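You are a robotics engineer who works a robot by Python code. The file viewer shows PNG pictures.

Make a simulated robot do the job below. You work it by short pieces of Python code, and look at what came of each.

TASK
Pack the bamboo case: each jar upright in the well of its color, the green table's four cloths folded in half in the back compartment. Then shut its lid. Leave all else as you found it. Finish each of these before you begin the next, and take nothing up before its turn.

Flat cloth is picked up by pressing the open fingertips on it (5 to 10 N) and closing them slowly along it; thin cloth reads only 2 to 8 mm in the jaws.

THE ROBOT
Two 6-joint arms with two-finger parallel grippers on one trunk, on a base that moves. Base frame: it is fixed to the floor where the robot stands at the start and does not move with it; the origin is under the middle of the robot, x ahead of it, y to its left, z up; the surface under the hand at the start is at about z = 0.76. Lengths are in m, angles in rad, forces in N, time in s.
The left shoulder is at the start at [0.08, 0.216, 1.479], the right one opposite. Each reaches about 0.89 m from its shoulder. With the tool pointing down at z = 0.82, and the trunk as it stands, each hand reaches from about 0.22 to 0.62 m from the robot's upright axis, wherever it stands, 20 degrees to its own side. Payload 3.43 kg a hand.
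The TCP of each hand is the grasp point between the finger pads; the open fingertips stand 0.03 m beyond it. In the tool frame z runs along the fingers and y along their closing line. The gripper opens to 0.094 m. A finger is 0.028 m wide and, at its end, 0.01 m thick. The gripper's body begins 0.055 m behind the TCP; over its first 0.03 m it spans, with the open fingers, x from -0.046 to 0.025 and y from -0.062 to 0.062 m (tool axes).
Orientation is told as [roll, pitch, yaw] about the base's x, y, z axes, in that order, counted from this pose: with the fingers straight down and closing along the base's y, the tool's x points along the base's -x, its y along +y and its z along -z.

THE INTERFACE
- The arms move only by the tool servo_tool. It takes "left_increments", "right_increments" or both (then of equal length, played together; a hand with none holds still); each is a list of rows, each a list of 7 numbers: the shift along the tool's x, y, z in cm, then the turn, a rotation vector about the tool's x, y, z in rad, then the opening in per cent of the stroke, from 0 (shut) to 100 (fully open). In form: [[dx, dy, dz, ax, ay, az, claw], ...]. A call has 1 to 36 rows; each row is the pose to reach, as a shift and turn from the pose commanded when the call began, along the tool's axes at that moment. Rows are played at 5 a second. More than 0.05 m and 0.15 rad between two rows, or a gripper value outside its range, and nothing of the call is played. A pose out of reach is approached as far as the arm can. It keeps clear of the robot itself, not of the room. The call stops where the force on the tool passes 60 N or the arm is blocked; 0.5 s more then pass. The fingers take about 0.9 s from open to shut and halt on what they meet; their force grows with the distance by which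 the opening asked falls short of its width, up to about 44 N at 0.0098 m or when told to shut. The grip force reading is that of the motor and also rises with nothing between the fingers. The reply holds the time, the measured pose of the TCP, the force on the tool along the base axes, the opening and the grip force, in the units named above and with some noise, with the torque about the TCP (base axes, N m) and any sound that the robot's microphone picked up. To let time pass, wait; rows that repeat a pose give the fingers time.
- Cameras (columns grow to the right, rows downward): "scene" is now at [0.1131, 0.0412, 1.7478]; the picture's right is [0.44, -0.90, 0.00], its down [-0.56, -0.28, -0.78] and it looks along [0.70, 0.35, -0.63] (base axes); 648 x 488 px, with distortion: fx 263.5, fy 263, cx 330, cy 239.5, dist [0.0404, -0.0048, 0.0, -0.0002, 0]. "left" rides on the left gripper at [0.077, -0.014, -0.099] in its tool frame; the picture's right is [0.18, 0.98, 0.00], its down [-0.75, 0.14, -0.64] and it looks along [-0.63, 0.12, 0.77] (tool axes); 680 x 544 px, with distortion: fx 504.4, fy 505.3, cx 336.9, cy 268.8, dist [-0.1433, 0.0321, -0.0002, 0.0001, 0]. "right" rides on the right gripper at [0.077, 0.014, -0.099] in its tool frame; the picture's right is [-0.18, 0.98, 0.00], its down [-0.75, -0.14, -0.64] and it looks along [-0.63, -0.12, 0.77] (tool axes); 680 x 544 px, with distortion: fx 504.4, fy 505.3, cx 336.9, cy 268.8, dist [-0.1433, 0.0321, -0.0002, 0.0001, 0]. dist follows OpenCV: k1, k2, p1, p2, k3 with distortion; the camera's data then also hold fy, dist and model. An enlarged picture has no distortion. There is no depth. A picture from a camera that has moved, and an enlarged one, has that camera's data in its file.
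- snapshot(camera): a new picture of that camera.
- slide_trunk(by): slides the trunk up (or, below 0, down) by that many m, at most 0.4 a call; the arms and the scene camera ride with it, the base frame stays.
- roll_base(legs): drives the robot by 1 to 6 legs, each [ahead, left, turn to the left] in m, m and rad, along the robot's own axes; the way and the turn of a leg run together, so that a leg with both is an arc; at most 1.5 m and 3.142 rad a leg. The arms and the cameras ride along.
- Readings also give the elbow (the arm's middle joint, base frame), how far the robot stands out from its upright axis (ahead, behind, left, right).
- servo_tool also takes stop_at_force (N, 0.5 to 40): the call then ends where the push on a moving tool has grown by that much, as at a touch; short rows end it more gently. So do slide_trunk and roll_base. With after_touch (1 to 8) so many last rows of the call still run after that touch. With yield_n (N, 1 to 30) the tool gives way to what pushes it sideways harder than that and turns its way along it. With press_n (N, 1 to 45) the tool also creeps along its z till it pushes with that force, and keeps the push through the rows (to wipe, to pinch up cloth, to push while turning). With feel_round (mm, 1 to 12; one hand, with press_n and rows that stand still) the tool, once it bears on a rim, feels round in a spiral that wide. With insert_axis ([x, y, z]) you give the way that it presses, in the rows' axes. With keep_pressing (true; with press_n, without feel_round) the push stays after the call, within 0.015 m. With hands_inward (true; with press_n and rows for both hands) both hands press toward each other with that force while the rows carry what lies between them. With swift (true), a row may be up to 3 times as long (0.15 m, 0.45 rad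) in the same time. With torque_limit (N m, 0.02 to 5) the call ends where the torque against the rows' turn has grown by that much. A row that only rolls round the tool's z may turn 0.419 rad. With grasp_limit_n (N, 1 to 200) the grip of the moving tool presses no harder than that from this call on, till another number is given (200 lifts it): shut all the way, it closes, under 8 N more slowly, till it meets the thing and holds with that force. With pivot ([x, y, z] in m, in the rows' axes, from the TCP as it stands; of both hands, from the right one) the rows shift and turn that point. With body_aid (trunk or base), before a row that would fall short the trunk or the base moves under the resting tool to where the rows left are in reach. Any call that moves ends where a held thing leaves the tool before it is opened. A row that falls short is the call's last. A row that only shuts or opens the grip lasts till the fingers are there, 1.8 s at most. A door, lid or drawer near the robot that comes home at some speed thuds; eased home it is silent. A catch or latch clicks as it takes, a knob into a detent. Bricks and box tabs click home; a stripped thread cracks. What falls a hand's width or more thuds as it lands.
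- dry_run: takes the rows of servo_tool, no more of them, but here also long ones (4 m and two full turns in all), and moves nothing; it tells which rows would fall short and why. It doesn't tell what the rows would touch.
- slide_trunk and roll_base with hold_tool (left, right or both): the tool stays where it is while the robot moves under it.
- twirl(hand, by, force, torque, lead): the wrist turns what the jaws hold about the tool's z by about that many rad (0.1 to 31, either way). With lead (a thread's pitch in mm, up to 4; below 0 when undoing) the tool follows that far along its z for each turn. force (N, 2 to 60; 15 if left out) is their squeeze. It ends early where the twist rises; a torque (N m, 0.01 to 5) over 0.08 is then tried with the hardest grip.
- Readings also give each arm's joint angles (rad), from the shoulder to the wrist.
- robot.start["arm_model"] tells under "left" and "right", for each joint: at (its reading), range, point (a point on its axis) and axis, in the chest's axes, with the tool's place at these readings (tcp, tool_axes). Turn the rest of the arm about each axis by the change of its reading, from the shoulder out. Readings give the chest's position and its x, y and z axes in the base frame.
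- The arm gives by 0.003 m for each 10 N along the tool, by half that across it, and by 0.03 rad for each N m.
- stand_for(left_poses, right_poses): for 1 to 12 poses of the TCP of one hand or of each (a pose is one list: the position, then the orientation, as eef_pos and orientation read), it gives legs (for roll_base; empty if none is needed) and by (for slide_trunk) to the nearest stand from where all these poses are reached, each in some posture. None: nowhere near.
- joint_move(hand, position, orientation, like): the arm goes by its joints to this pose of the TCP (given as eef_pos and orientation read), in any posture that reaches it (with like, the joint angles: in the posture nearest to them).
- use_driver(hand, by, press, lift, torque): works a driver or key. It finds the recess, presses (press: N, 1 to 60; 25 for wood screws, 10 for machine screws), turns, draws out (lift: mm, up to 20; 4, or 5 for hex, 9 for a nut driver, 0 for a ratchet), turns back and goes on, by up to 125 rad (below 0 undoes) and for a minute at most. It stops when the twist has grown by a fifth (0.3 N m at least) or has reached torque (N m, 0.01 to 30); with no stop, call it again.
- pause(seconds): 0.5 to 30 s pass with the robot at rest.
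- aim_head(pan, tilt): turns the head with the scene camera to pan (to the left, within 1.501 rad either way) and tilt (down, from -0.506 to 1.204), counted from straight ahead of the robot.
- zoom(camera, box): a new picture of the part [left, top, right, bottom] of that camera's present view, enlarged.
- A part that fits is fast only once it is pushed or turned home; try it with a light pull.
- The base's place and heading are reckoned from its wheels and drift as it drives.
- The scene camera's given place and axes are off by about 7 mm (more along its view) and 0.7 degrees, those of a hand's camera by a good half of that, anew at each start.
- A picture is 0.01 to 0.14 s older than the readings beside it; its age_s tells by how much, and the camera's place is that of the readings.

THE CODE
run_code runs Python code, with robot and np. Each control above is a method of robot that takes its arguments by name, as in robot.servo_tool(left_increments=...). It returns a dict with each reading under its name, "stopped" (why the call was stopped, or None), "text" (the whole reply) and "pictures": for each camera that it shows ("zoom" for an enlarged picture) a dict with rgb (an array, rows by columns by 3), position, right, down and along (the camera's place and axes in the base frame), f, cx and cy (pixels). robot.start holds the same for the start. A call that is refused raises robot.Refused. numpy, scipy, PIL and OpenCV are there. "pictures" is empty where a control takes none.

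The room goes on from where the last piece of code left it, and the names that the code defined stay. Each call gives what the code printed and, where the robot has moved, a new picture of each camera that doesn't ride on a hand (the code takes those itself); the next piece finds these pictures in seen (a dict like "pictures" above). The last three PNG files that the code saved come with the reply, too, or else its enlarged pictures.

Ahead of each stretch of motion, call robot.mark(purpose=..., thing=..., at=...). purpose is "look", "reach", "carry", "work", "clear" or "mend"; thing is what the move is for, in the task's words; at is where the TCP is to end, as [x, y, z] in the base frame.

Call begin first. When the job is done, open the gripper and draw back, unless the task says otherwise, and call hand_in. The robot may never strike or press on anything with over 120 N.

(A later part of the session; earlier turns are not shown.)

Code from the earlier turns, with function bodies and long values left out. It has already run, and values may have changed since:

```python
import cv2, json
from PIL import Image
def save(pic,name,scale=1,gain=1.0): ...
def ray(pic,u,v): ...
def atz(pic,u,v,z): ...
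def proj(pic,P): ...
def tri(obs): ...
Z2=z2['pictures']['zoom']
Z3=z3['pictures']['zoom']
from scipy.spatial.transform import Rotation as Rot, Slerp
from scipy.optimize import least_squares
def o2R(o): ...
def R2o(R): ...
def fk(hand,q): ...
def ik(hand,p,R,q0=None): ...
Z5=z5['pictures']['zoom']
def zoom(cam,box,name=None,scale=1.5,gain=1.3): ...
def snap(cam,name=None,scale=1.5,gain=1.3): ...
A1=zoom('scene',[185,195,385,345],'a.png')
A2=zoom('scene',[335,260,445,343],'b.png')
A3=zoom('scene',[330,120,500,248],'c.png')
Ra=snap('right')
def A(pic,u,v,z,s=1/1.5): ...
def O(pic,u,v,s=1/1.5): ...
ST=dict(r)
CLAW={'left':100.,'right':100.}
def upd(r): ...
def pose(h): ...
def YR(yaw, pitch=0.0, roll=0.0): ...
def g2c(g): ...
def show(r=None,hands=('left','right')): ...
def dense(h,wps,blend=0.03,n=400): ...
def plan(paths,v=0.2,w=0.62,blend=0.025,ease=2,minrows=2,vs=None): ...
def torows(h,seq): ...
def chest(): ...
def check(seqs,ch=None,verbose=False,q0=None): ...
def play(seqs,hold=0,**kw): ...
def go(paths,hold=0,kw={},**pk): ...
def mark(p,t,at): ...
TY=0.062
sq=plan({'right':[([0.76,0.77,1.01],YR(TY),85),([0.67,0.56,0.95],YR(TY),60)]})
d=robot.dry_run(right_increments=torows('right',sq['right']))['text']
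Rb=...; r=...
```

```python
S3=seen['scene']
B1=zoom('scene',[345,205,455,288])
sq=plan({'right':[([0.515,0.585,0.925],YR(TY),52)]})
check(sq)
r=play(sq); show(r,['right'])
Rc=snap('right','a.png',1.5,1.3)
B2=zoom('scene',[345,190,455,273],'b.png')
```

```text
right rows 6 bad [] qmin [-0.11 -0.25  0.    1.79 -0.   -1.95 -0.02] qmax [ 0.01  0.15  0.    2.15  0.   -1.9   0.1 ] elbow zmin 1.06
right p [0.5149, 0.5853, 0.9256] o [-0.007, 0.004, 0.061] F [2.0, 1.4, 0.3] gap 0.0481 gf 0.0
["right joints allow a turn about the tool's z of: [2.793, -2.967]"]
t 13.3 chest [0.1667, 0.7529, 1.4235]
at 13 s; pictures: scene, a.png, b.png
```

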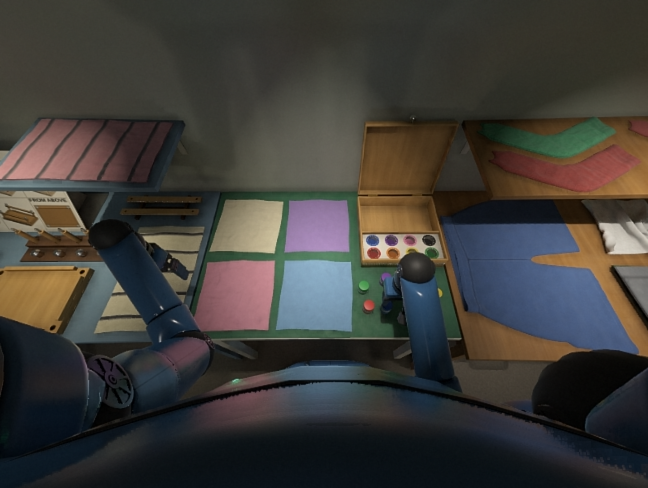

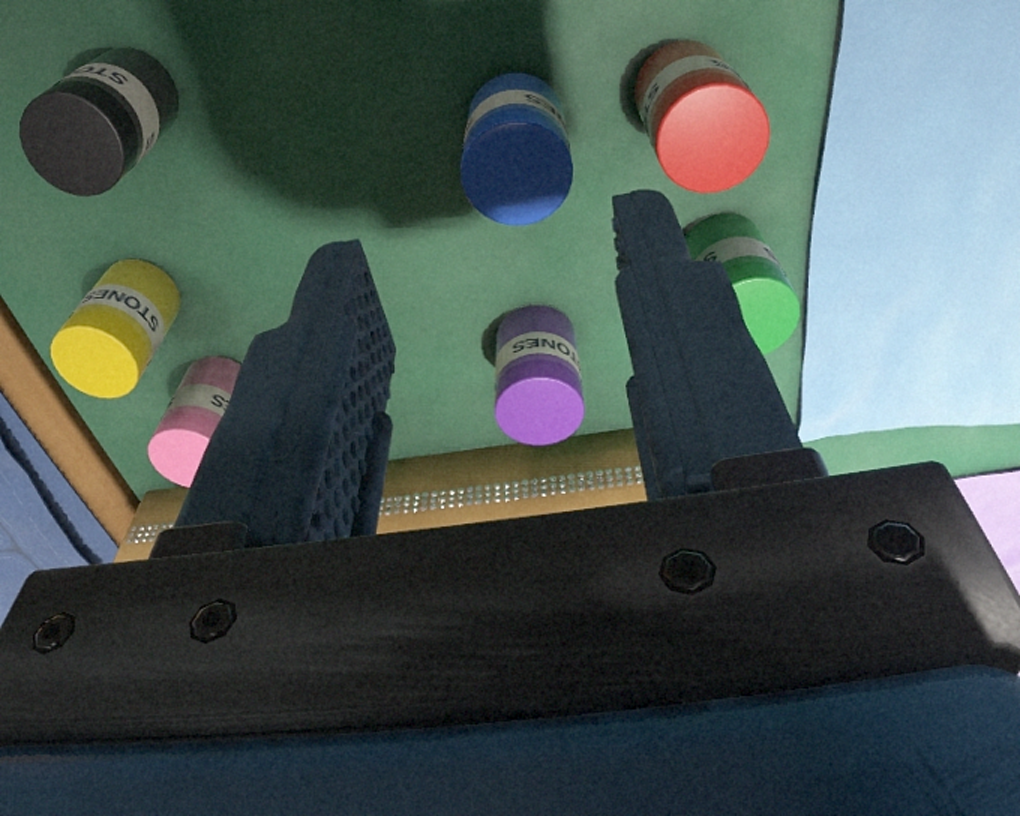

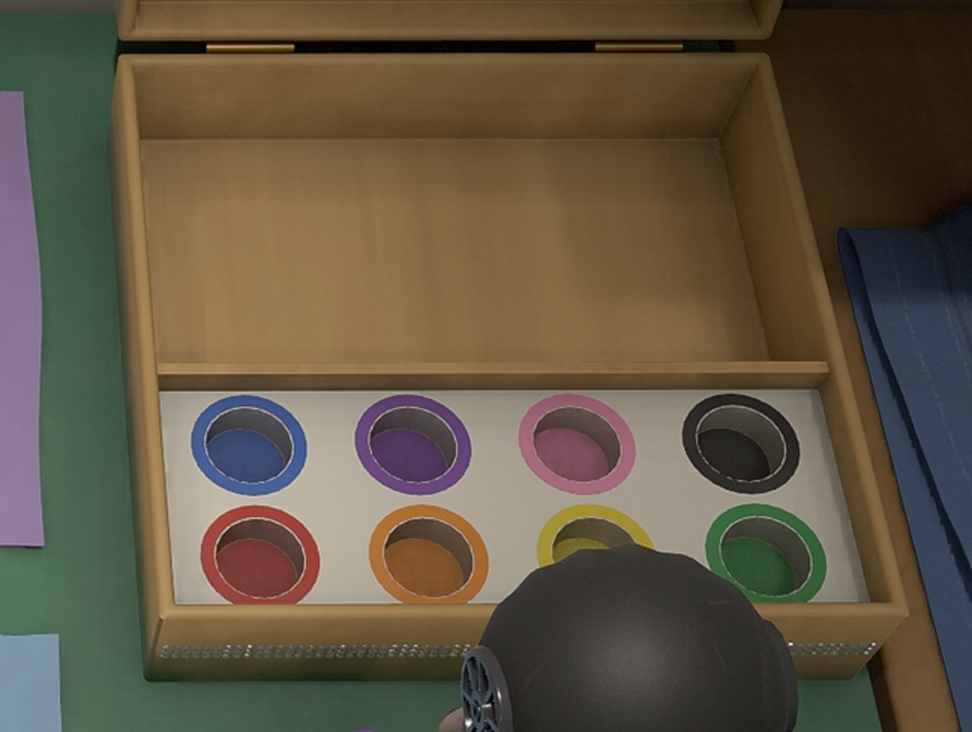

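```python
from scipy.ndimage import map_coordinates, gaussian_filter
def edges(pic,c,rad,search=5,n=60,col=None,sig=0.8):
    """edge points of a level circle; col: inside colour must match the colour near the guess"""
    th=np.linspace(0,2*np.pi,n,endpoint=False)
    ring=lambda r: proj(pic,np.c_[c[0]+r*np.cos(th),c[1]+r*np.sin(th),np.full(n,c[2])])
    a=ring(rad); b=ring(rad*1.02); nv=(b-a); nv/=np.linalg.norm(nv,axis=1)[:,None]
    im=gaussian_filter(np.sqrt(pic['rgb'].astype(float)),(sig,sig,0))
    ts=np.arange(-search,search+.01,0.25); out=[]
    H,W=im.shape[:2]
    for i in range(n):
        pts=a[i]+ts[:,None]*nv[i]
        if pts.min()<1 or pts[:,0].max()>W-2 or pts[:,1].max()>H-2: continue
        prof=np.stack([map_coordinates(im[:,:,k],[pts[:,1],pts[:,0]],order=1) for k in range(3)],1)
        g=np.linalg.norm(np.gradient(prof,axis=0),axis=1); g=gaussian_filter(g,2)
        j=g.argmax()
        if j<2 or j>len(ts)-3 or g[j]<0.04: continue
        out.append(pts[j])
    return np.array(out)
def norm_xy(pic,uv):
    fy=pic.get('fy',pic['f']);K=np.array([[pic['f'],0,pic['cx']],[0,fy,pic['cy']],[0,0,1.]])
    d=pic.get('dist',None); d=np.zeros(5) if d is None else np.array(d,float)
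    return cv2.undistortPointsIter(np.array(uv,float).reshape(-1,1,2),K,d,None,None,(3,50,1e-9)).reshape(-1,2)
def plane_pts(pic,uv,z):
    xy=norm_xy(pic,uv); r=np.array(pic['along'])+xy[:,:1]*np.array(pic['right'])+xy[:,1:]*np.array(pic['down'])
    o=np.array(pic['position']); return o+r*((z-o[2])/r[:,2:])
def fitc(pic,c,rad,fixr=False,searches=(8,4,3)):
    c=np.array(c,float)
    for sr in searches:
        e=edges(pic,c,rad,sr); P=plane_pts(pic,e,c[2])[:,:2]
        # ransac
        best=None;rs=np.random.RandomState(0)
        px=np.linalg.norm(c-pic['position'])/pic['f']
        for it in range(300):
            q=P[rs.choice(len(P),3,replace=False)]
            try: sol=np.linalg.solve(np.c_[2*q,np.ones(3)],(q**2).sum(1))
            except: continue
            rr=np.sqrt(sol[2]+sol[0]**2+sol[1]**2)
            if abs(rr-rad)>(0.0008 if fixr else 0.003): continue
            inl=abs(np.linalg.norm(P-sol[:2],axis=1)-rr)<0.8*px
            if best is None or inl.sum()>best.sum(): best=inl
        if best is None: best=np.ones(len(P),bool)
        s=least_squares(lambda x:np.linalg.norm(P[best]-x[:2],axis=1)-(rad if fixr else x[2]),np.r_[c[:2],rad])
        c[:2]=s.x[:2]; rad=rad if fixr else s.x[2]
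    return c,rad,e[best]
def overlay(pic,items,name,scale=1.5,gain=1.3):
    im=(255*(pic['rgb']/255.0)**(1/gain)).astype(np.uint8); im=cv2.resize(im,None,fx=scale,fy=scale,interpolation=cv2.INTER_CUBIC)
    for uv in items:
        for u,v in np.atleast_2d(uv):
            if abs(u)<5000 and abs(v)<5000: cv2.circle(im,(int(round((u+.5)*scale-.5)),int(round((v+.5)*scale-.5))),1,(0,255,255),-1)
    Image.fromarray(im).save(name)
OBS=[]
def addc(picn,pic,name,uv,z,rad):
    c,rr,e=fitc(pic,A(pic,*uv,z),rad); OBS.append((picn,pic,name,e)); print(picn,name,c,round(rr,4),len(e)); return e
e1=[addc('Rc',Rc,'j'+n,uv,0.806,0.0165) for n,uv in dict(black=(72,141),blue=(516,172),red=(713,137),yellow=(95,361),purple=(540,411),pink=(186,457),green=(755,313)).items()]
e2=[addc('Rb',Rb,'w'+n,uv,0.80,0.0245) for n,uv in dict(green=(156,307),orange=(506,243),purple=(530,360),red=(698,209),yellow=(322,274),pink=(368,388)).items()]
e2.append(addc('Rb',Rb,'jpink',(104,52),0.806,0.0165))
e3=[addc('B2',B2,'w'+n,uv,0.80,0.0245) for n,uv in dict(blue=(249,444),purple=(413,444),pink=(577,443),black=(741,443),red=(260,555),orange=(429,555),yellow=(597,554),green=(766,553)).items()]
overlay(Rc,e1,'a.png');overlay(Rb,e2,'b.png');overlay(B2,e3,'c.png')
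```

```text
Rc jblack [0.4991 0.4498 0.806 ] 0.017 56
Rc jblue [0.5289 0.5855 0.806 ] 0.0171 44
Rc jred [0.5247 0.6452 0.806 ] 0.0169 57
Rc jyellow [0.5802 0.4184 0.806 ] 0.0171 60
Rc jpurple [0.6244 0.5831 0.806 ] 0.017 60
Rc jpink [0.6326 0.4356 0.806 ] 0.0168 42
Rc jgreen [0.5909 0.6608 0.806 ] 0.0169 28
Rb wgreen [0.7315 0.4123 0.8   ] 0.0249 53
Rb worange [0.7229 0.5534 0.8   ] 0.0249 53
Rb wpurple [0.7772 0.5565 0.8   ] 0.0248 56
Rb wred [0.7187 0.6239 0.8   ] 0.0247 42
Rb wyellow [0.7272 0.4829 0.8   ] 0.0249 40
Rb wpink [0.7812 0.486  0.8   ] 0.025 33
Rb jpink [0.6327 0.4364 0.806 ] 0.017 49
B2 wblue [0.7663 0.6279 0.8   ] 0.0247 56
B2 wpurple [0.7707 0.5579 0.8   ] 0.0247 56
B2 wpink [0.775 0.488 0.8  ] 0.0248 54
B2 wblack [0.7794 0.4181 0.8   ] 0.0246 60
B2 wred [0.7125 0.6244 0.8   ] 0.0247 52
B2 worange [0.7168 0.5545 0.8   ] 0.0247 52
B2 wyellow [0.7211 0.4846 0.8   ] 0.0246 32
B2 wgreen [0.7256 0.4146 0.8   ] 0.0247 45
at 13 s; pictures: a.png, b.png, c.png
```

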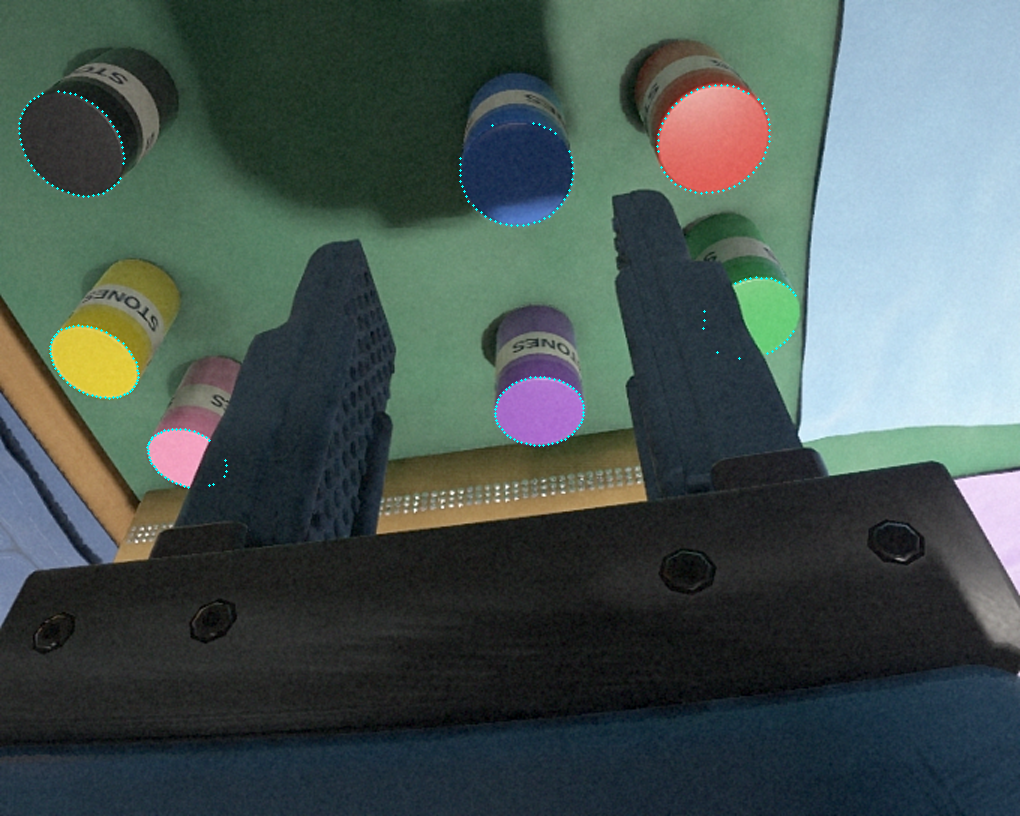

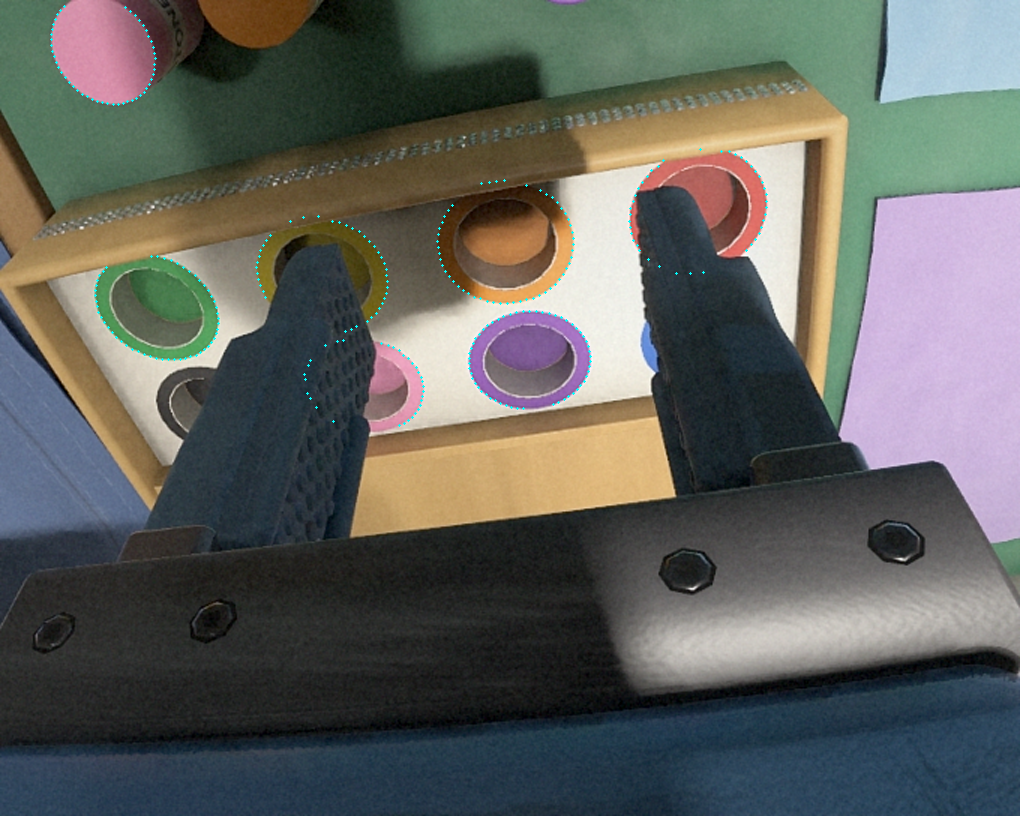

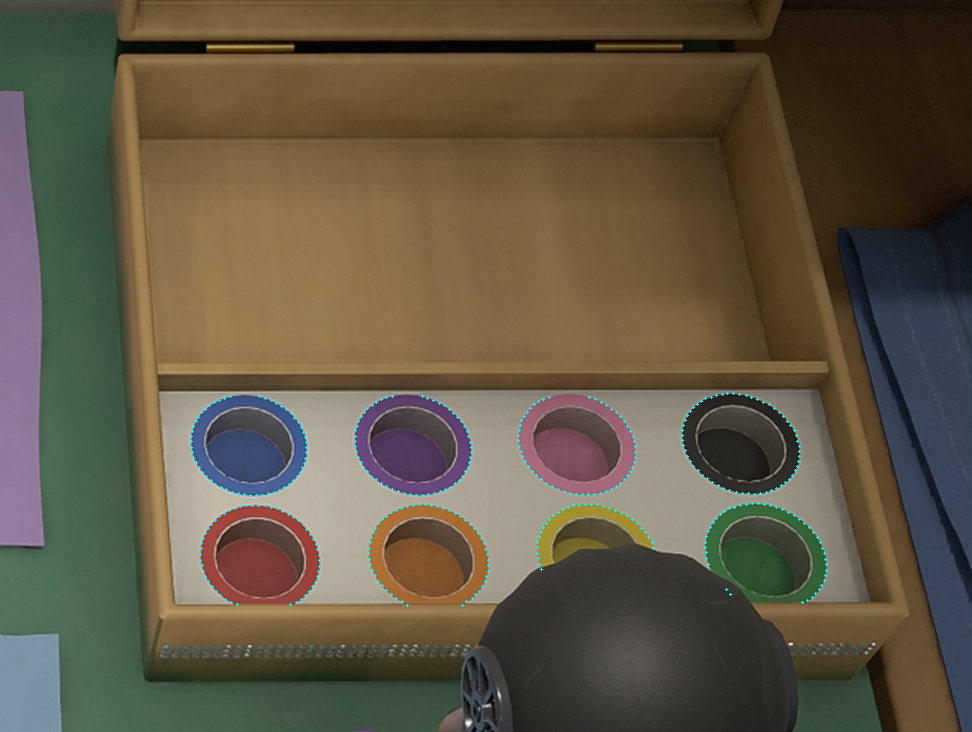

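```python
save(B1,'a.png',1.5,1.3)
JX=dict(black=[0.4991,0.4498],blue=[0.5289,0.5855],red=[0.5247,0.6452],yellow=[0.5802,0.4184],purple=[0.6244,0.5831],pink=[0.6326,0.436],green=[0.5909,0.6608],orange=[0.622,0.487])
B3=zoom('scene',[345,255,455,338])
ee=[]
for n in ['red','green']:
    c,rr,e=fitc(B3,np.r_[np.array(JX[n])+[-0.006,0.002],0.806],0.017); print(n,c,rr,len(e)); OBS.append(('B3',B3,'j'+n,e)); ee.append(e)
overlay(B3,ee,'b.png')
c,rr,e=fitc(Rb,np.r_[JX['orange'],0.806],0.017,fixr=True); print('orange',c,len(e)); OBS.append(('Rb',Rb,'jorange',e))
def corr(pic,x):
    """x: rot(3) and shift(3) in the camera's own axes"""
    M=np.array([pic['right'],pic['down'],pic['along']],float).T
    U,_,Vt=np.linalg.svd(M); M=U@Vt
    M2=M@Rot.from_rotvec(x[:3]).as_matrix()
    q=dict(pic); q['position']=np.array(pic['position'])+M@x[3:6]; q['right'],q['down'],q['along']=M2.T
    return q
WI=dict(blue=(1,3),purple=(1,2),pink=(1,1),black=(1,0),red=(0,3),orange=(0,2),yellow=(0,1),green=(0,0))
JN=list(JX)
def wellxy(g,n):
    i,j=WI[n]; ex=np.array([np.cos(g[2]),np.sin(g[2])]); ey=np.array([-ex[1],ex[0]])
    return g[:2]+ex*i*g[3]+ey*j*g[4]
def unpack(x): return x[:6],x[6:12],x[12:17],x[17],x[18],x[19],x[20],x[21:37].reshape(8,2)
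EXTRA=[]
def resid(x):
    cr,cs,g,zw,rw,zj,rj,J=unpack(x); out=[]
    for pn,pic,n,e in OBS:
        hand=pn[0]=='R'
        q=corr(pic,cr if hand else cs)
        if n[0]=='w': c=wellxy(g,n[1:]);z=zw;r=rw
        else: c=J[JN.index(n[1:])];z=zj;r=rj
        P=plane_pts(q,e,z)[:,:2]
        out.append((np.linalg.norm(P-c,axis=1)-r)/(0.0008 if hand else 0.001))
    out+= [cr[:3]/0.005,cr[3:]/0.003,cs[:3]/0.01,cs[3:]/0.006]
    for f in EXTRA: out.append(f(x))
    return np.concatenate(out)
x0=np.r_[np.zeros(12),0.7315,0.4123,0.062,0.054,0.07,0.802,0.0247,0.806,0.017,np.array([JX[n] for n in JN]).ravel()]
sol=least_squares(resid,x0,loss='soft_l1',x_scale=0.001); XS=sol.x
cr,cs,g,zw,rw,zj,rj,J=unpack(XS)
print(cr,cs,g,zw,rw,zj,rj,dict(zip(JN,J)),np.std(sol.fun),sep='\n')
Rq=corr(Rb,cr)
# inner rim and floor of the purple well
c=np.r_[wellxy(g,'purple'),zw]
print(fitc(Rq,c,0.0183,searches=(3,2))[:2])
Zw=zoom('right',[290,20,550,228],'c.png',1.5,1.5)
```

```text
red [0.5184 0.6458 0.806 ] 0.016845071053677236 60
green [0.5845 0.6623 0.806 ] 0.01666462578052622 60
orange [0.6241 0.4895 0.806 ] 24
[-0.0005  0.0058 -0.0014 -0.0005 -0.0007 -0.0007]
[ 0.0002  0.0022  0.0001 -0.0017 -0.0047  0.0021]
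[0.73   0.4148 0.0623 0.0539 0.07  ]
0.8019101298245016
0.024673955941581404
0.8060160520735505
0.01694142830207537
{'black': array([0.4988, 0.4508]), 'blue': array([0.5283, 0.5863]), 'red': array([0.5238, 0.646 ]), 'yellow': array([0.5799, 0.4198]), 'purple': array([0.6237, 0.5843]), 'pink': array([0.6324, 0.4373]), 'green': array([0.59  , 0.6622]), 'orange': array([0.6237, 0.4902])}
0.2009572896649928
(array([0.7748, 0.558 , 0.8019]), np.float64(0.017924221033095884))
at 13 s; pictures: a.png, b.png, c.png
```

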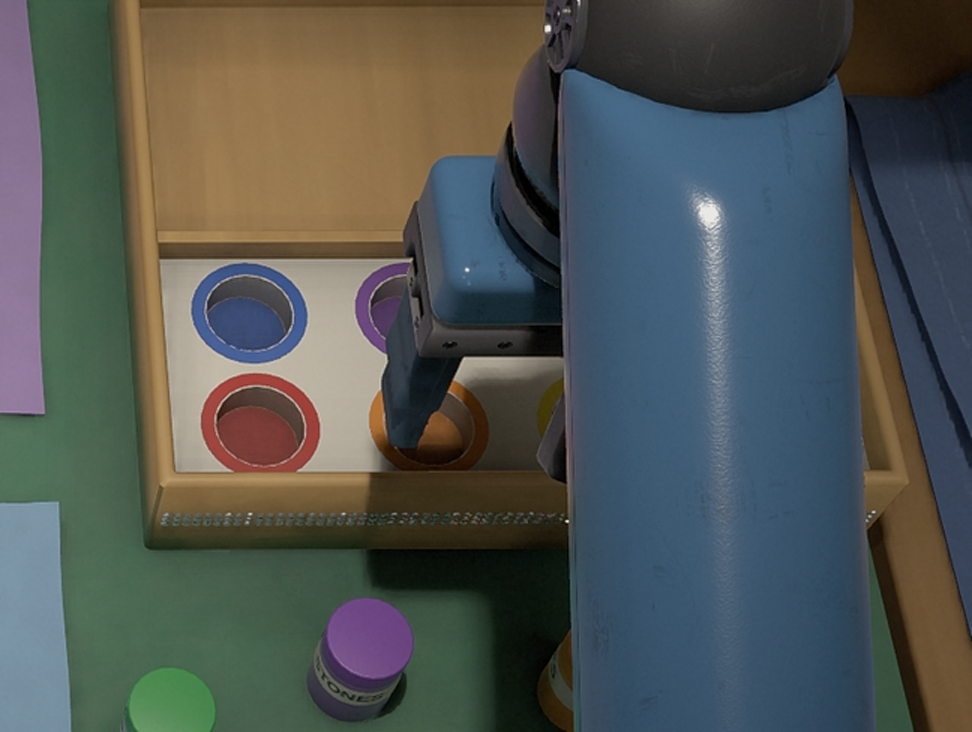

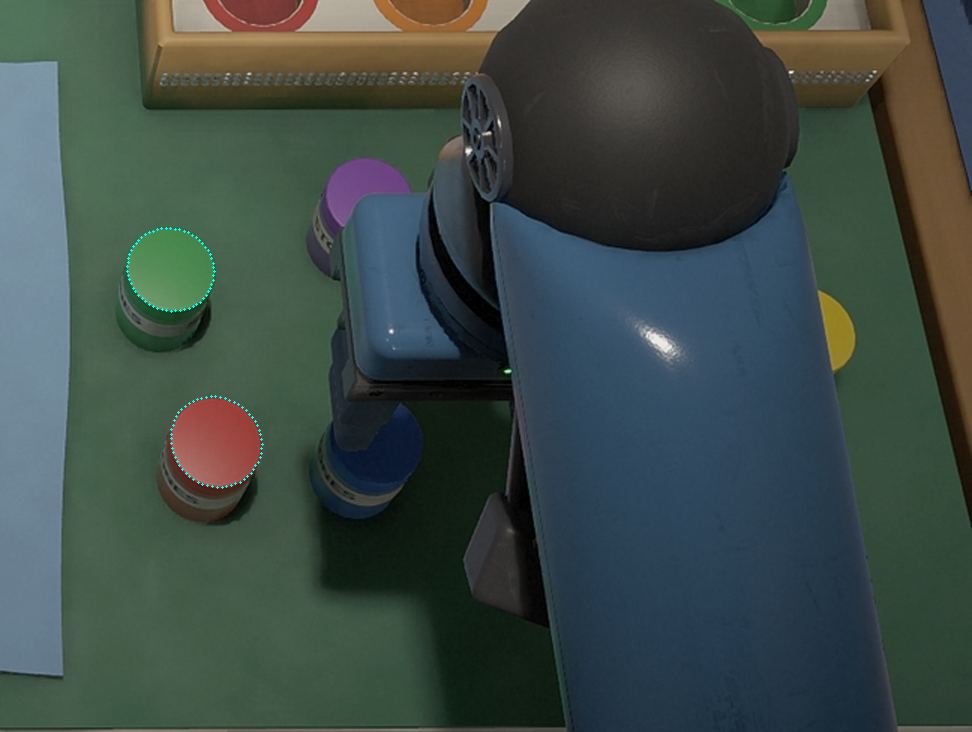

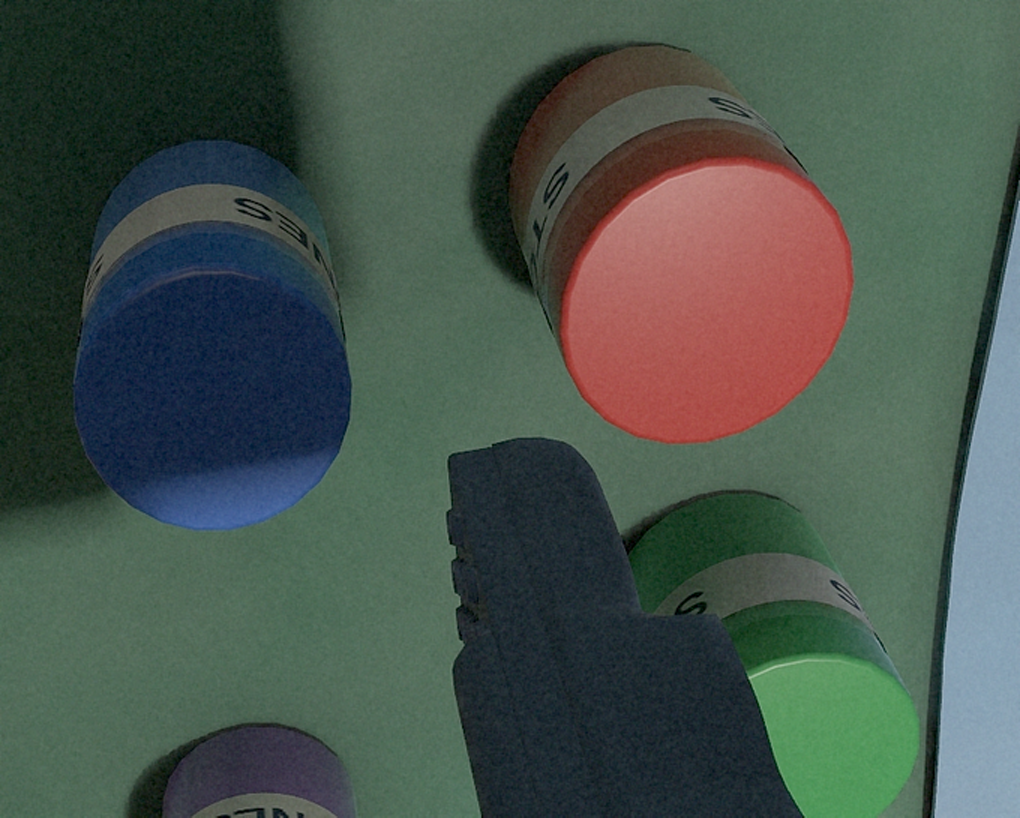

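```python
CR=cr.copy(); CS=cs.copy()
Zq=corr(Zw,CR)
def zfor(pic,uv,c,rad,zs=np.arange(0.74,0.83,0.0002)):
    d=[abs(np.linalg.norm(A(pic,*uv,z)[:2]-c)-rad) for z in zs]
    d=np.array(d); i=np.where((d[1:-1]<d[:-2])&(d[1:-1]<=d[2:]))[0]+1
    return zs[i]
print('jar bottom',zfor(Zq,(208,141),J[1],0.017),zfor(Zq,(640,44),J[2],0.017),zfor(Zq,(258,724),J[4],0.017))
print('cap low edge',zfor(Zq,(205,233),J[1],0.017))
print('well floor',zfor(Rq,(529,371),wellxy(g,'purple'),0.018),zfor(Rq,(506,265),wellxy(g,'orange'),0.018),zfor(corr(B2,CS),(413,429),wellxy(g,'purple'),0.018))
Bq=corr(B2,CS)
print('FL top outer',tri([O(Rq,847,118),O(Bq,162,615)]))
print('FL top inner',tri([O(Rq,824,137),O(Bq,175,604)]))
print('FL bottom',tri([O(Rq,784,61),O(Bq,146,680)]))
print('FR top inner',tri([O(Rq,16,287),O(Bq,892,602)]))
print('blue cloth corner',tri([O(Rq,881,102),O(Bq,58,635)]),'purple',tri([O(Rq,877,198),O(Bq,43,547)]))
# finger geometry in tool frame
pR,RR_=pose('right')
def tool_at_x(pic,uv,xt,p,R):
    o,rr=ray(pic,*O(pic,*uv)[1:]); o=R.T@(o-p); rr=R.T@rr
    return o+rr*(xt-o[0])/rr[0]
Cq=corr(Rc,CR)
for uv in [(613,197),(660,192),(693,262),(722,263),(357,240),(315,248),(290,321),(256,336)]:
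    print(uv,tool_at_x(Cq,uv,0.014,pR,RR_))
```

```text
jar bottom [0.758] [0.7552] [0.7564]
cap low edge [0.7954]
well floor [0.7846] [0.7846] [0.785]
FL top outer (array([0.6791, 0.6671, 0.8201]), [np.float64(0.0001930246715248871), np.float64(0.00019302467152465766)])
FL top inner (array([0.6859, 0.6615, 0.817 ]), [np.float64(7.891750905204222e-05), np.float64(7.891750905221183e-05)])
FL bottom (array([0.6791, 0.6669, 0.7561]), [np.float64(0.00013963583781408974), np.float64(0.00013963583781410055)])
FR top inner (array([0.7049, 0.3715, 0.8149]), [np.float64(7.137495346626824e-05), np.float64(7.137495346612711e-05)])
blue cloth corner (array([0.6956, 0.705 , 0.7622]), [np.float64(0.00026781615583835593), np.float64(0.0002678161558382741)]) purple (array([0.7391, 0.712 , 0.7582]), [np.float64(6.018963155688776e-05), np.float64(6.018963155699878e-05)])
(613, 197) [0.014  0.0234 0.035 ]
(660, 192) [0.014  0.0322 0.034 ]
(693, 262) [0.014  0.0331 0.0071]
(722, 263) [0.014  0.0374 0.0055]
(357, 240) [ 0.014  -0.0275  0.0355]
(315, 248) [ 0.014  -0.0364  0.0354]
(290, 321) [ 0.014  -0.0355  0.0089]
(256, 336) [ 0.014  -0.0411  0.0059]
at 13 s; pictures: none, as the robot has not moved
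```

```python
JP={n:J[i].copy() for i,n in enumerate(JN)}
G=g.copy(); ZW=zw
OFF=np.array([0.001,0.0014])
ZG=0.8145
p=np.r_[JP['blue']+OFF,ZG]
mark('reach','blue jar',p)
r=go({'right':[(p+[0,0,0.05],YR(TY),50),(p,YR(TY),50)]},vs=[0.15,0.1]); show(r,['right'])
Rd=snap('right','a.png',1.5,1.4); Pd=pose('right')
```

```text
right p [0.529, 0.5876, 0.8148] o [0.002, -0.003, 0.061] F [0.6, 2.0, 0.6] gap 0.0481 gf 0.1
["right joints allow a turn about the tool's z of: [2.793, -2.967]"]
t 15.2 chest [0.1667, 0.7529, 1.4235]
at 15 s; pictures: scene, a.png
```

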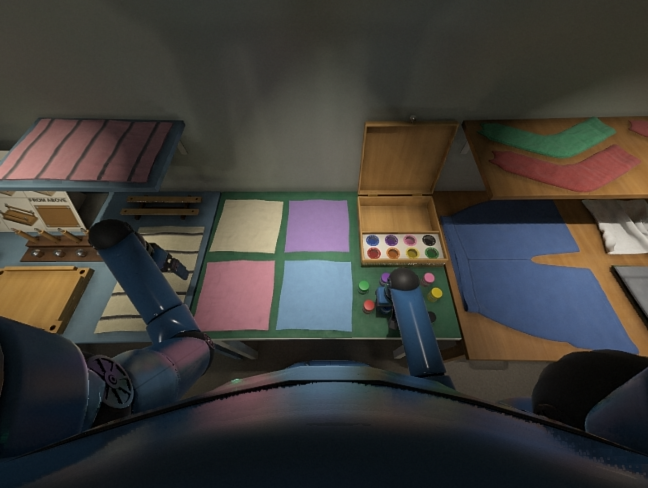

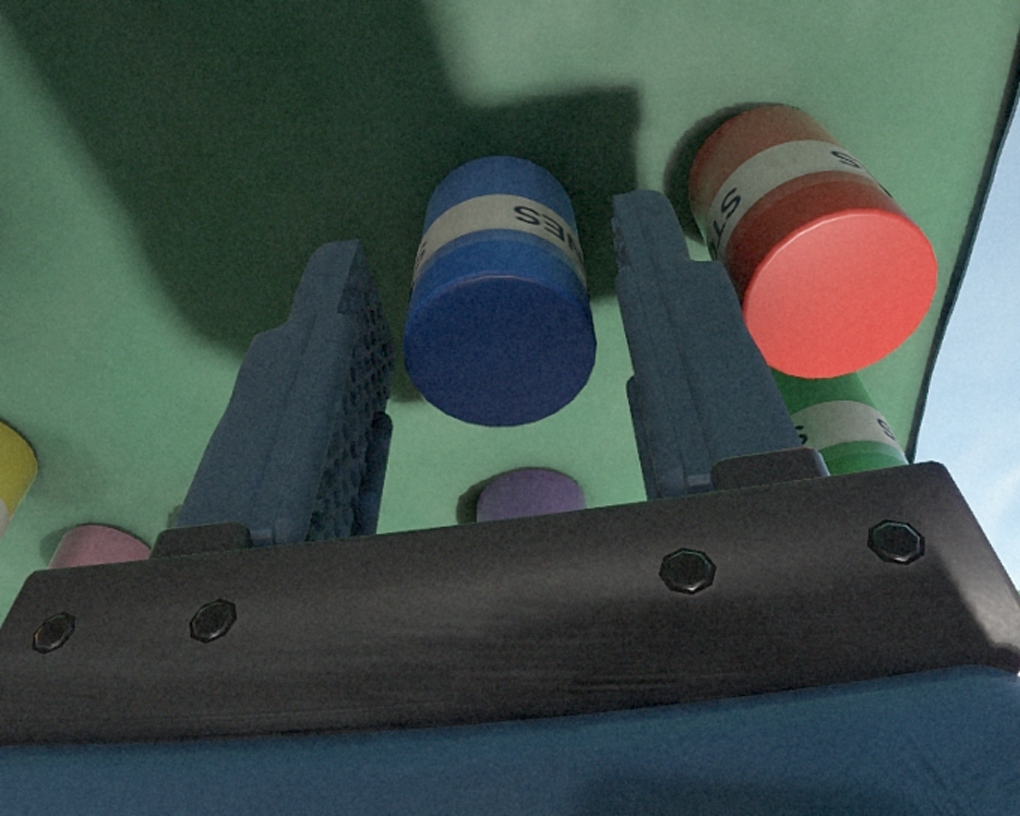

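```python
for n in ['blue','red']:
    c,rr,e=fitc(corr(Rd,CR),np.r_[JP[n],0.806],0.017); print(n,c,rr,len(e),JP[n]); OBS.append(('Rd',Rd,'j'+n,e))
def grip(h,c,n=1,**kw):
    r=upd(robot.servo_tool(**{h+'_increments':[[0,0,0,0,0,0,c]]*n},**kw)); CLAW[h]=c; return r
r=grip('right',0,1,grasp_limit_n=15); show(r,['right'])
Re=snap('right'); Pe=pose('right')
c,rr,e=fitc(corr(Re,CR),np.r_[JP['blue'],0.806],0.017); print('held',c,rr,len(e),'tool',Pe[1].T@(c-Pe[0]))
overlay(Re,[e],'a.png')
```

```text
blue [0.5288 0.5864 0.806 ] 0.01718998319440077 47 [0.5283 0.5863]
red [0.5245 0.6466 0.806 ] 0.016873078179616124 42 [0.5238 0.646 ]
right p [0.5295, 0.588, 0.8149] o [0.0, -0.003, 0.061] F [0.3, 1.3, 1.1] gap 0.0329 gf 13.3
["right joints allow a turn about the tool's z of: [2.793, -2.967]"]
t 16.9 chest [0.1667, 0.7528, 1.4235]
held [0.5288 0.5862 0.806 ] 0.017215507620566062 36 tool [ 0.0009 -0.0017  0.0089]
at 17 s; pictures: scene, a.png
```

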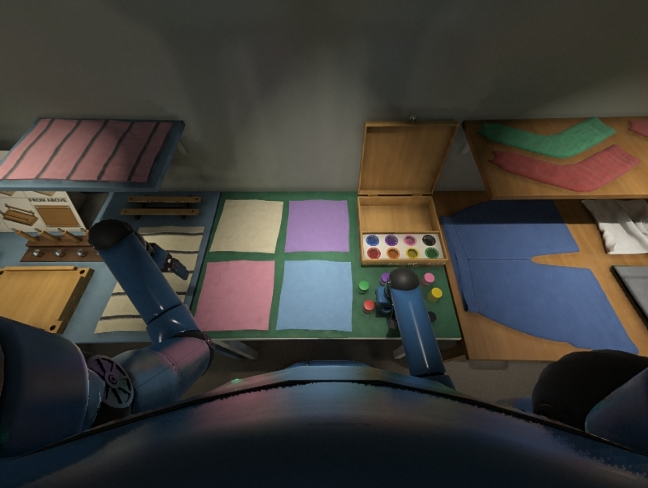

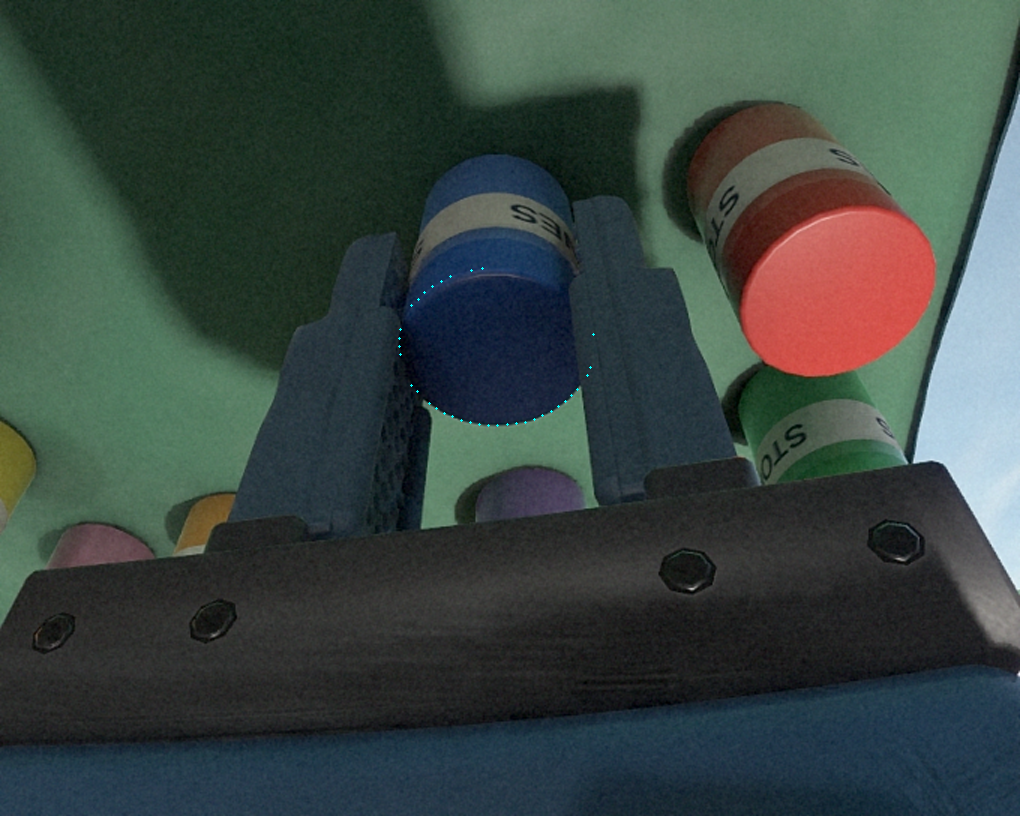

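```python
def carry_jar(n,off,zg,yaw=TY):
    p0,_=pose('right'); w=wellxy(G,n)+off
    mark('carry',n+' jar',np.r_[w,zg+0.028])
    zt=zg+0.093
    d=w-p0[:2]; u=d/np.linalg.norm(d)
    sq=plan({'right':[(np.r_[p0[:2],zg+0.06],None,0),(np.r_[p0[:2]+u*0.03,zt],None,0),(np.r_[w-u*0.02,zt],YR(yaw),0),(np.r_[w,zt-0.012],YR(yaw),0),(np.r_[w,zg+0.054],YR(yaw),0)]},vs=[0.16,0.18,0.2,0.14,0.08])
    return sq
sq=carry_jar('blue',np.array([0.0007,0.0018]),0.8149)
check(sq)
r=play(sq); show(r,['right'])
Rf=snap('right'); Pf=pose('right'); q=corr(Rf,CR); ee=[]
for n in ['blue','purple','red','orange']:
    try:
        c,rr,e=fitc(q,np.r_[wellxy(G,n),ZW],0.0247); print(n,c,rr,len(e),c[:2]-wellxy(G,n)); ee.append(e)
    except Exception as ex: print(n,ex)
c,rr,e=fitc(q,Pf[0]+Pf[1]@[0.0008,-0.0018,0.0089],0.017,fixr=True); print('held',c,rr,len(e),'tool',Pf[1].T@(c-Pf[0])); ee.append(e)
overlay(Rf,ee,'a.png')
```

```text
right rows 13 bad [] qmin [-0.11 -0.23  0.    1.04 -0.   -1.85  0.11] qmax [-0.11  0.49  0.    1.97 -0.   -1.54  0.11] elbow zmin 1.06
right p [0.7719, 0.6294, 0.8684] o [0.0, -0.003, 0.061] F [1.1, 0.9, 0.6] gap 0.0329 gf 13.2
["right joints allow a turn about the tool's z of: [2.793, -2.967]"]
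t 19.9 chest [0.1671, 0.7529, 1.4235]
blue [0.7713 0.6279 0.8019] 0.024679341293568365 39 [ 0.0006 -0.    ]
purple [0.7758 0.5579 0.8019] 0.024764498750349015 60 [ 0.0007 -0.0001]
red [0.7174 0.6245 0.8019] 0.024836177051240037 25 [ 0.0005 -0.0001]
orange [0.7218 0.5544 0.8019] 0.024796965923409398 37 [ 0.0005 -0.0002]
held [0.7714 0.6274 0.8595] 0.017 32 tool [ 0.0006 -0.002   0.0089]
at 20 s; pictures: scene, a.png
```

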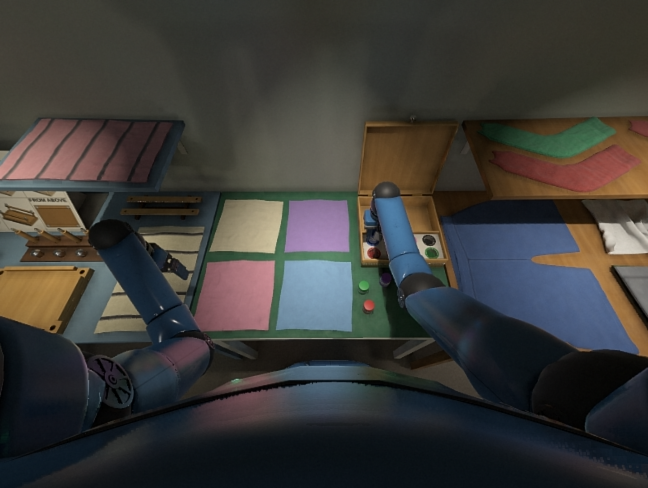

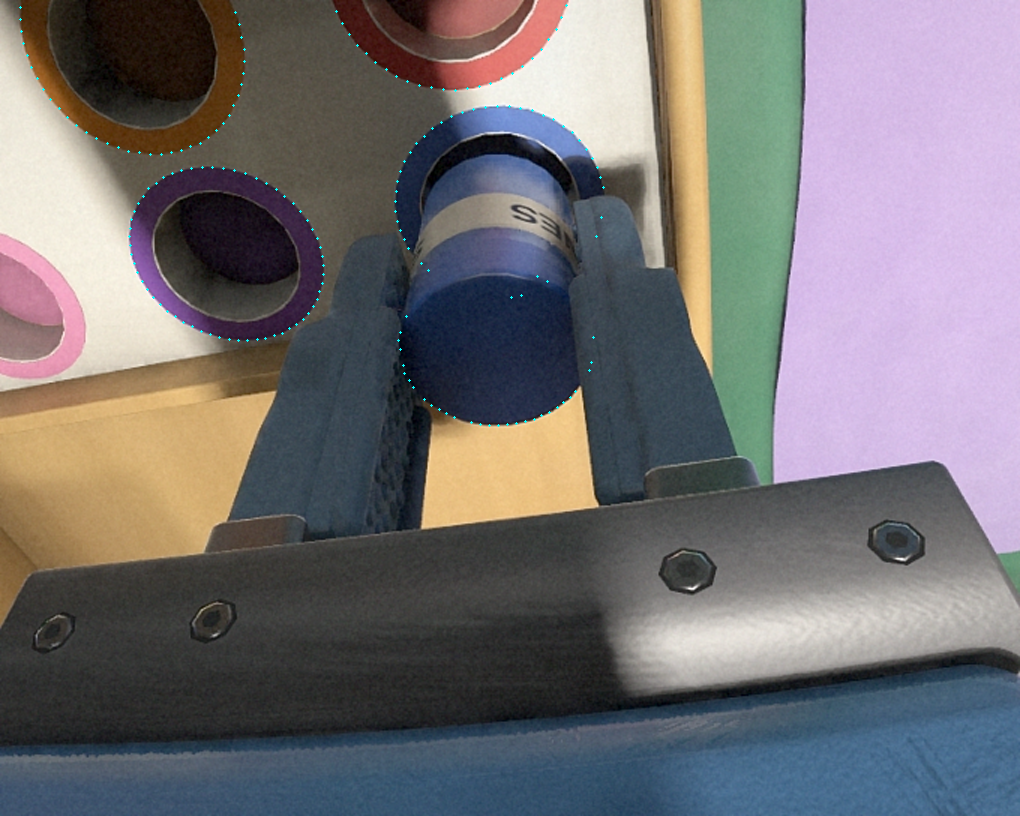

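```python
p0,R0=pose('right')
tgt=np.r_[p0[:2]+[0,0.0003],0.8149+0.0275]
r=go({'right':[(tgt,None,0)]},v=0.025,ease=1,kw=dict(stop_at_force=6)); show(r,['right'])
Rg=snap('right','a.png'); Pg=pose('right')
c,rr,e=fitc(corr(Rg,CR),Pg[0]+Pg[1]@[0.0008,-0.0018,0.0089],0.017,fixr=True); print('held',c,rr,len(e),'tool',Pg[1].T@(c-Pg[0]))
```

```text
right p [0.7714, 0.6296, 0.8429] o [0.0, -0.003, 0.061] F [0.0, 0.5, 1.4] gap 0.0329 gf 12.9
["right joints allow a turn about the tool's z of: [2.793, -2.967]"]
t 21.8 chest [0.1668, 0.7529, 1.4235]
held [0.7718 0.6277 0.834 ] 0.017 27 tool [-0.0003 -0.0019  0.0089]
at 22 s; pictures: scene, a.png
```

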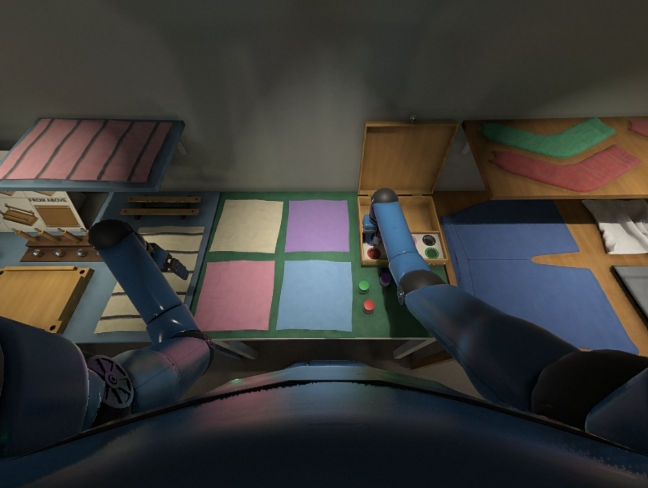

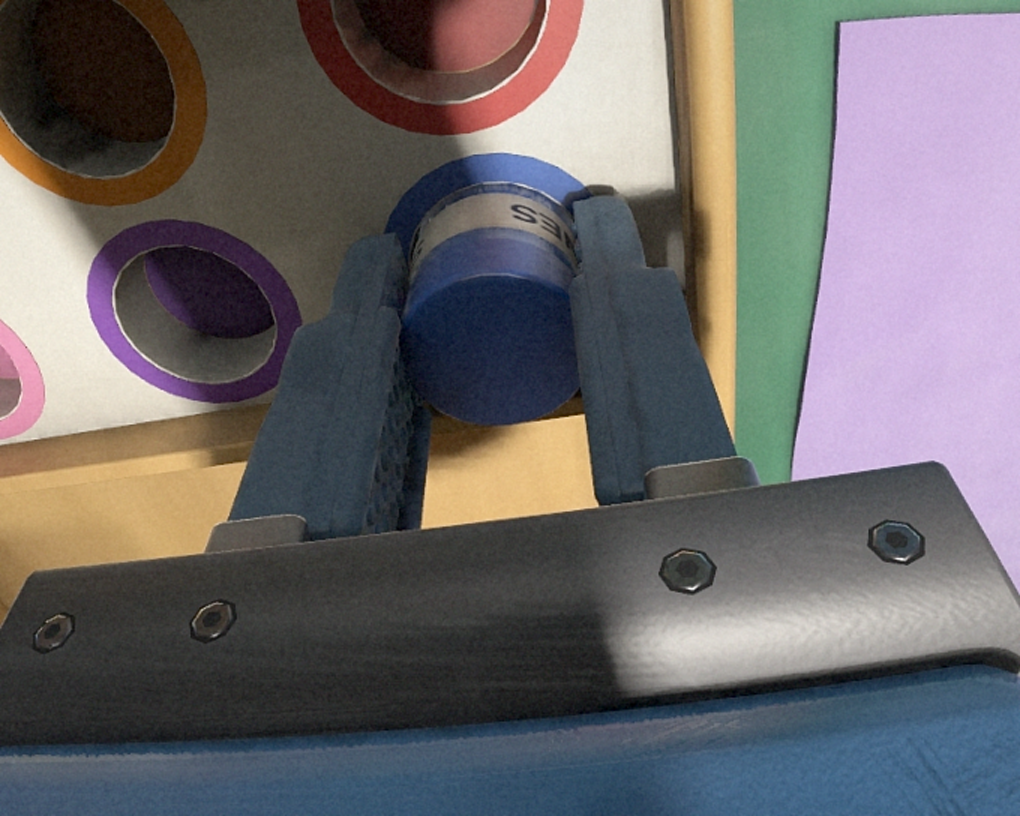

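```python
OFF=np.array([0.001,0.0019])
OPEN=47
def release_jar(n):
    p0,R0=pose('right')
    mark('clear',n+' jar',p0+[0,0,0.04])
    r=grip('right',OPEN,1)
    pic=snap('right')
    c,rr,e=fitc(corr(pic,CR),np.r_[wellxy(G,n),0.834],0.017); print(n,'released at',c[:2]-wellxy(G,n),'r',round(rr,4),len(e),'gap',ST['right_finger_gap'])
    return pic
def reach_jar(n,yaw=TY):
    p0,R0=pose('right'); j=JP[n]+OFF
    d=j-p0[:2]; u=d/np.linalg.norm(d)
    mark('reach',n+' jar',np.r_[j,ZG])
    return plan({'right':[(np.r_[p0[:2],0.875],None,OPEN),(np.r_[p0[:2]+0.02*u,0.89],None,OPEN),(np.r_[j-0.02*u,0.885],YR(yaw),OPEN),(np.r_[j,0.865],YR(yaw),OPEN),(np.r_[j,ZG],YR(yaw),OPEN)]},vs=[0.1,0.16,0.2,0.14,0.09])
pic=release_jar('blue'); save(pic,'a.png',1.5,1.3)
sq=reach_jar('purple'); check(sq)
r=play(sq); show(r,['right'])
def measure_jar(n):
    pic=snap('right'); P=pose('right')
    c,rr,e=fitc(corr(pic,CR),np.r_[JP[n],0.806],0.017); t=P[1].T@(c-P[0]); print(n,c,round(rr,4),len(e),'tool',t)
    return pic,t,e
pic,t,e=measure_jar('purple'); overlay(pic,[e],'b.png')
zoom('scene',[345,205,455,288],'c.png');
```

```text
blue released at [ 0.0002 -0.0001] r 0.0172 37 gap 0.044
right rows 12 bad [] qmin [-0.11  0.03  0.    0.94 -0.   -1.74  0.06] qmax [-0.06  0.51  0.    1.66  0.   -1.46  0.11] elbow zmin 1.063
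right p [0.6243, 0.5859, 0.8135] o [0.002, -0.002, 0.061] F [-0.4, -0.4, 1.2] gap 0.044 gf 0.0
["right joints allow a turn about the tool's z of: [2.967, -2.967]"]
t 25.3 chest [0.1669, 0.7529, 1.4235]
purple [0.6246 0.5843 0.806 ] 0.0171 29 tool [-0.0002 -0.0016  0.0075]
at 25 s; pictures: scene, a.png, b.png, c.png
```

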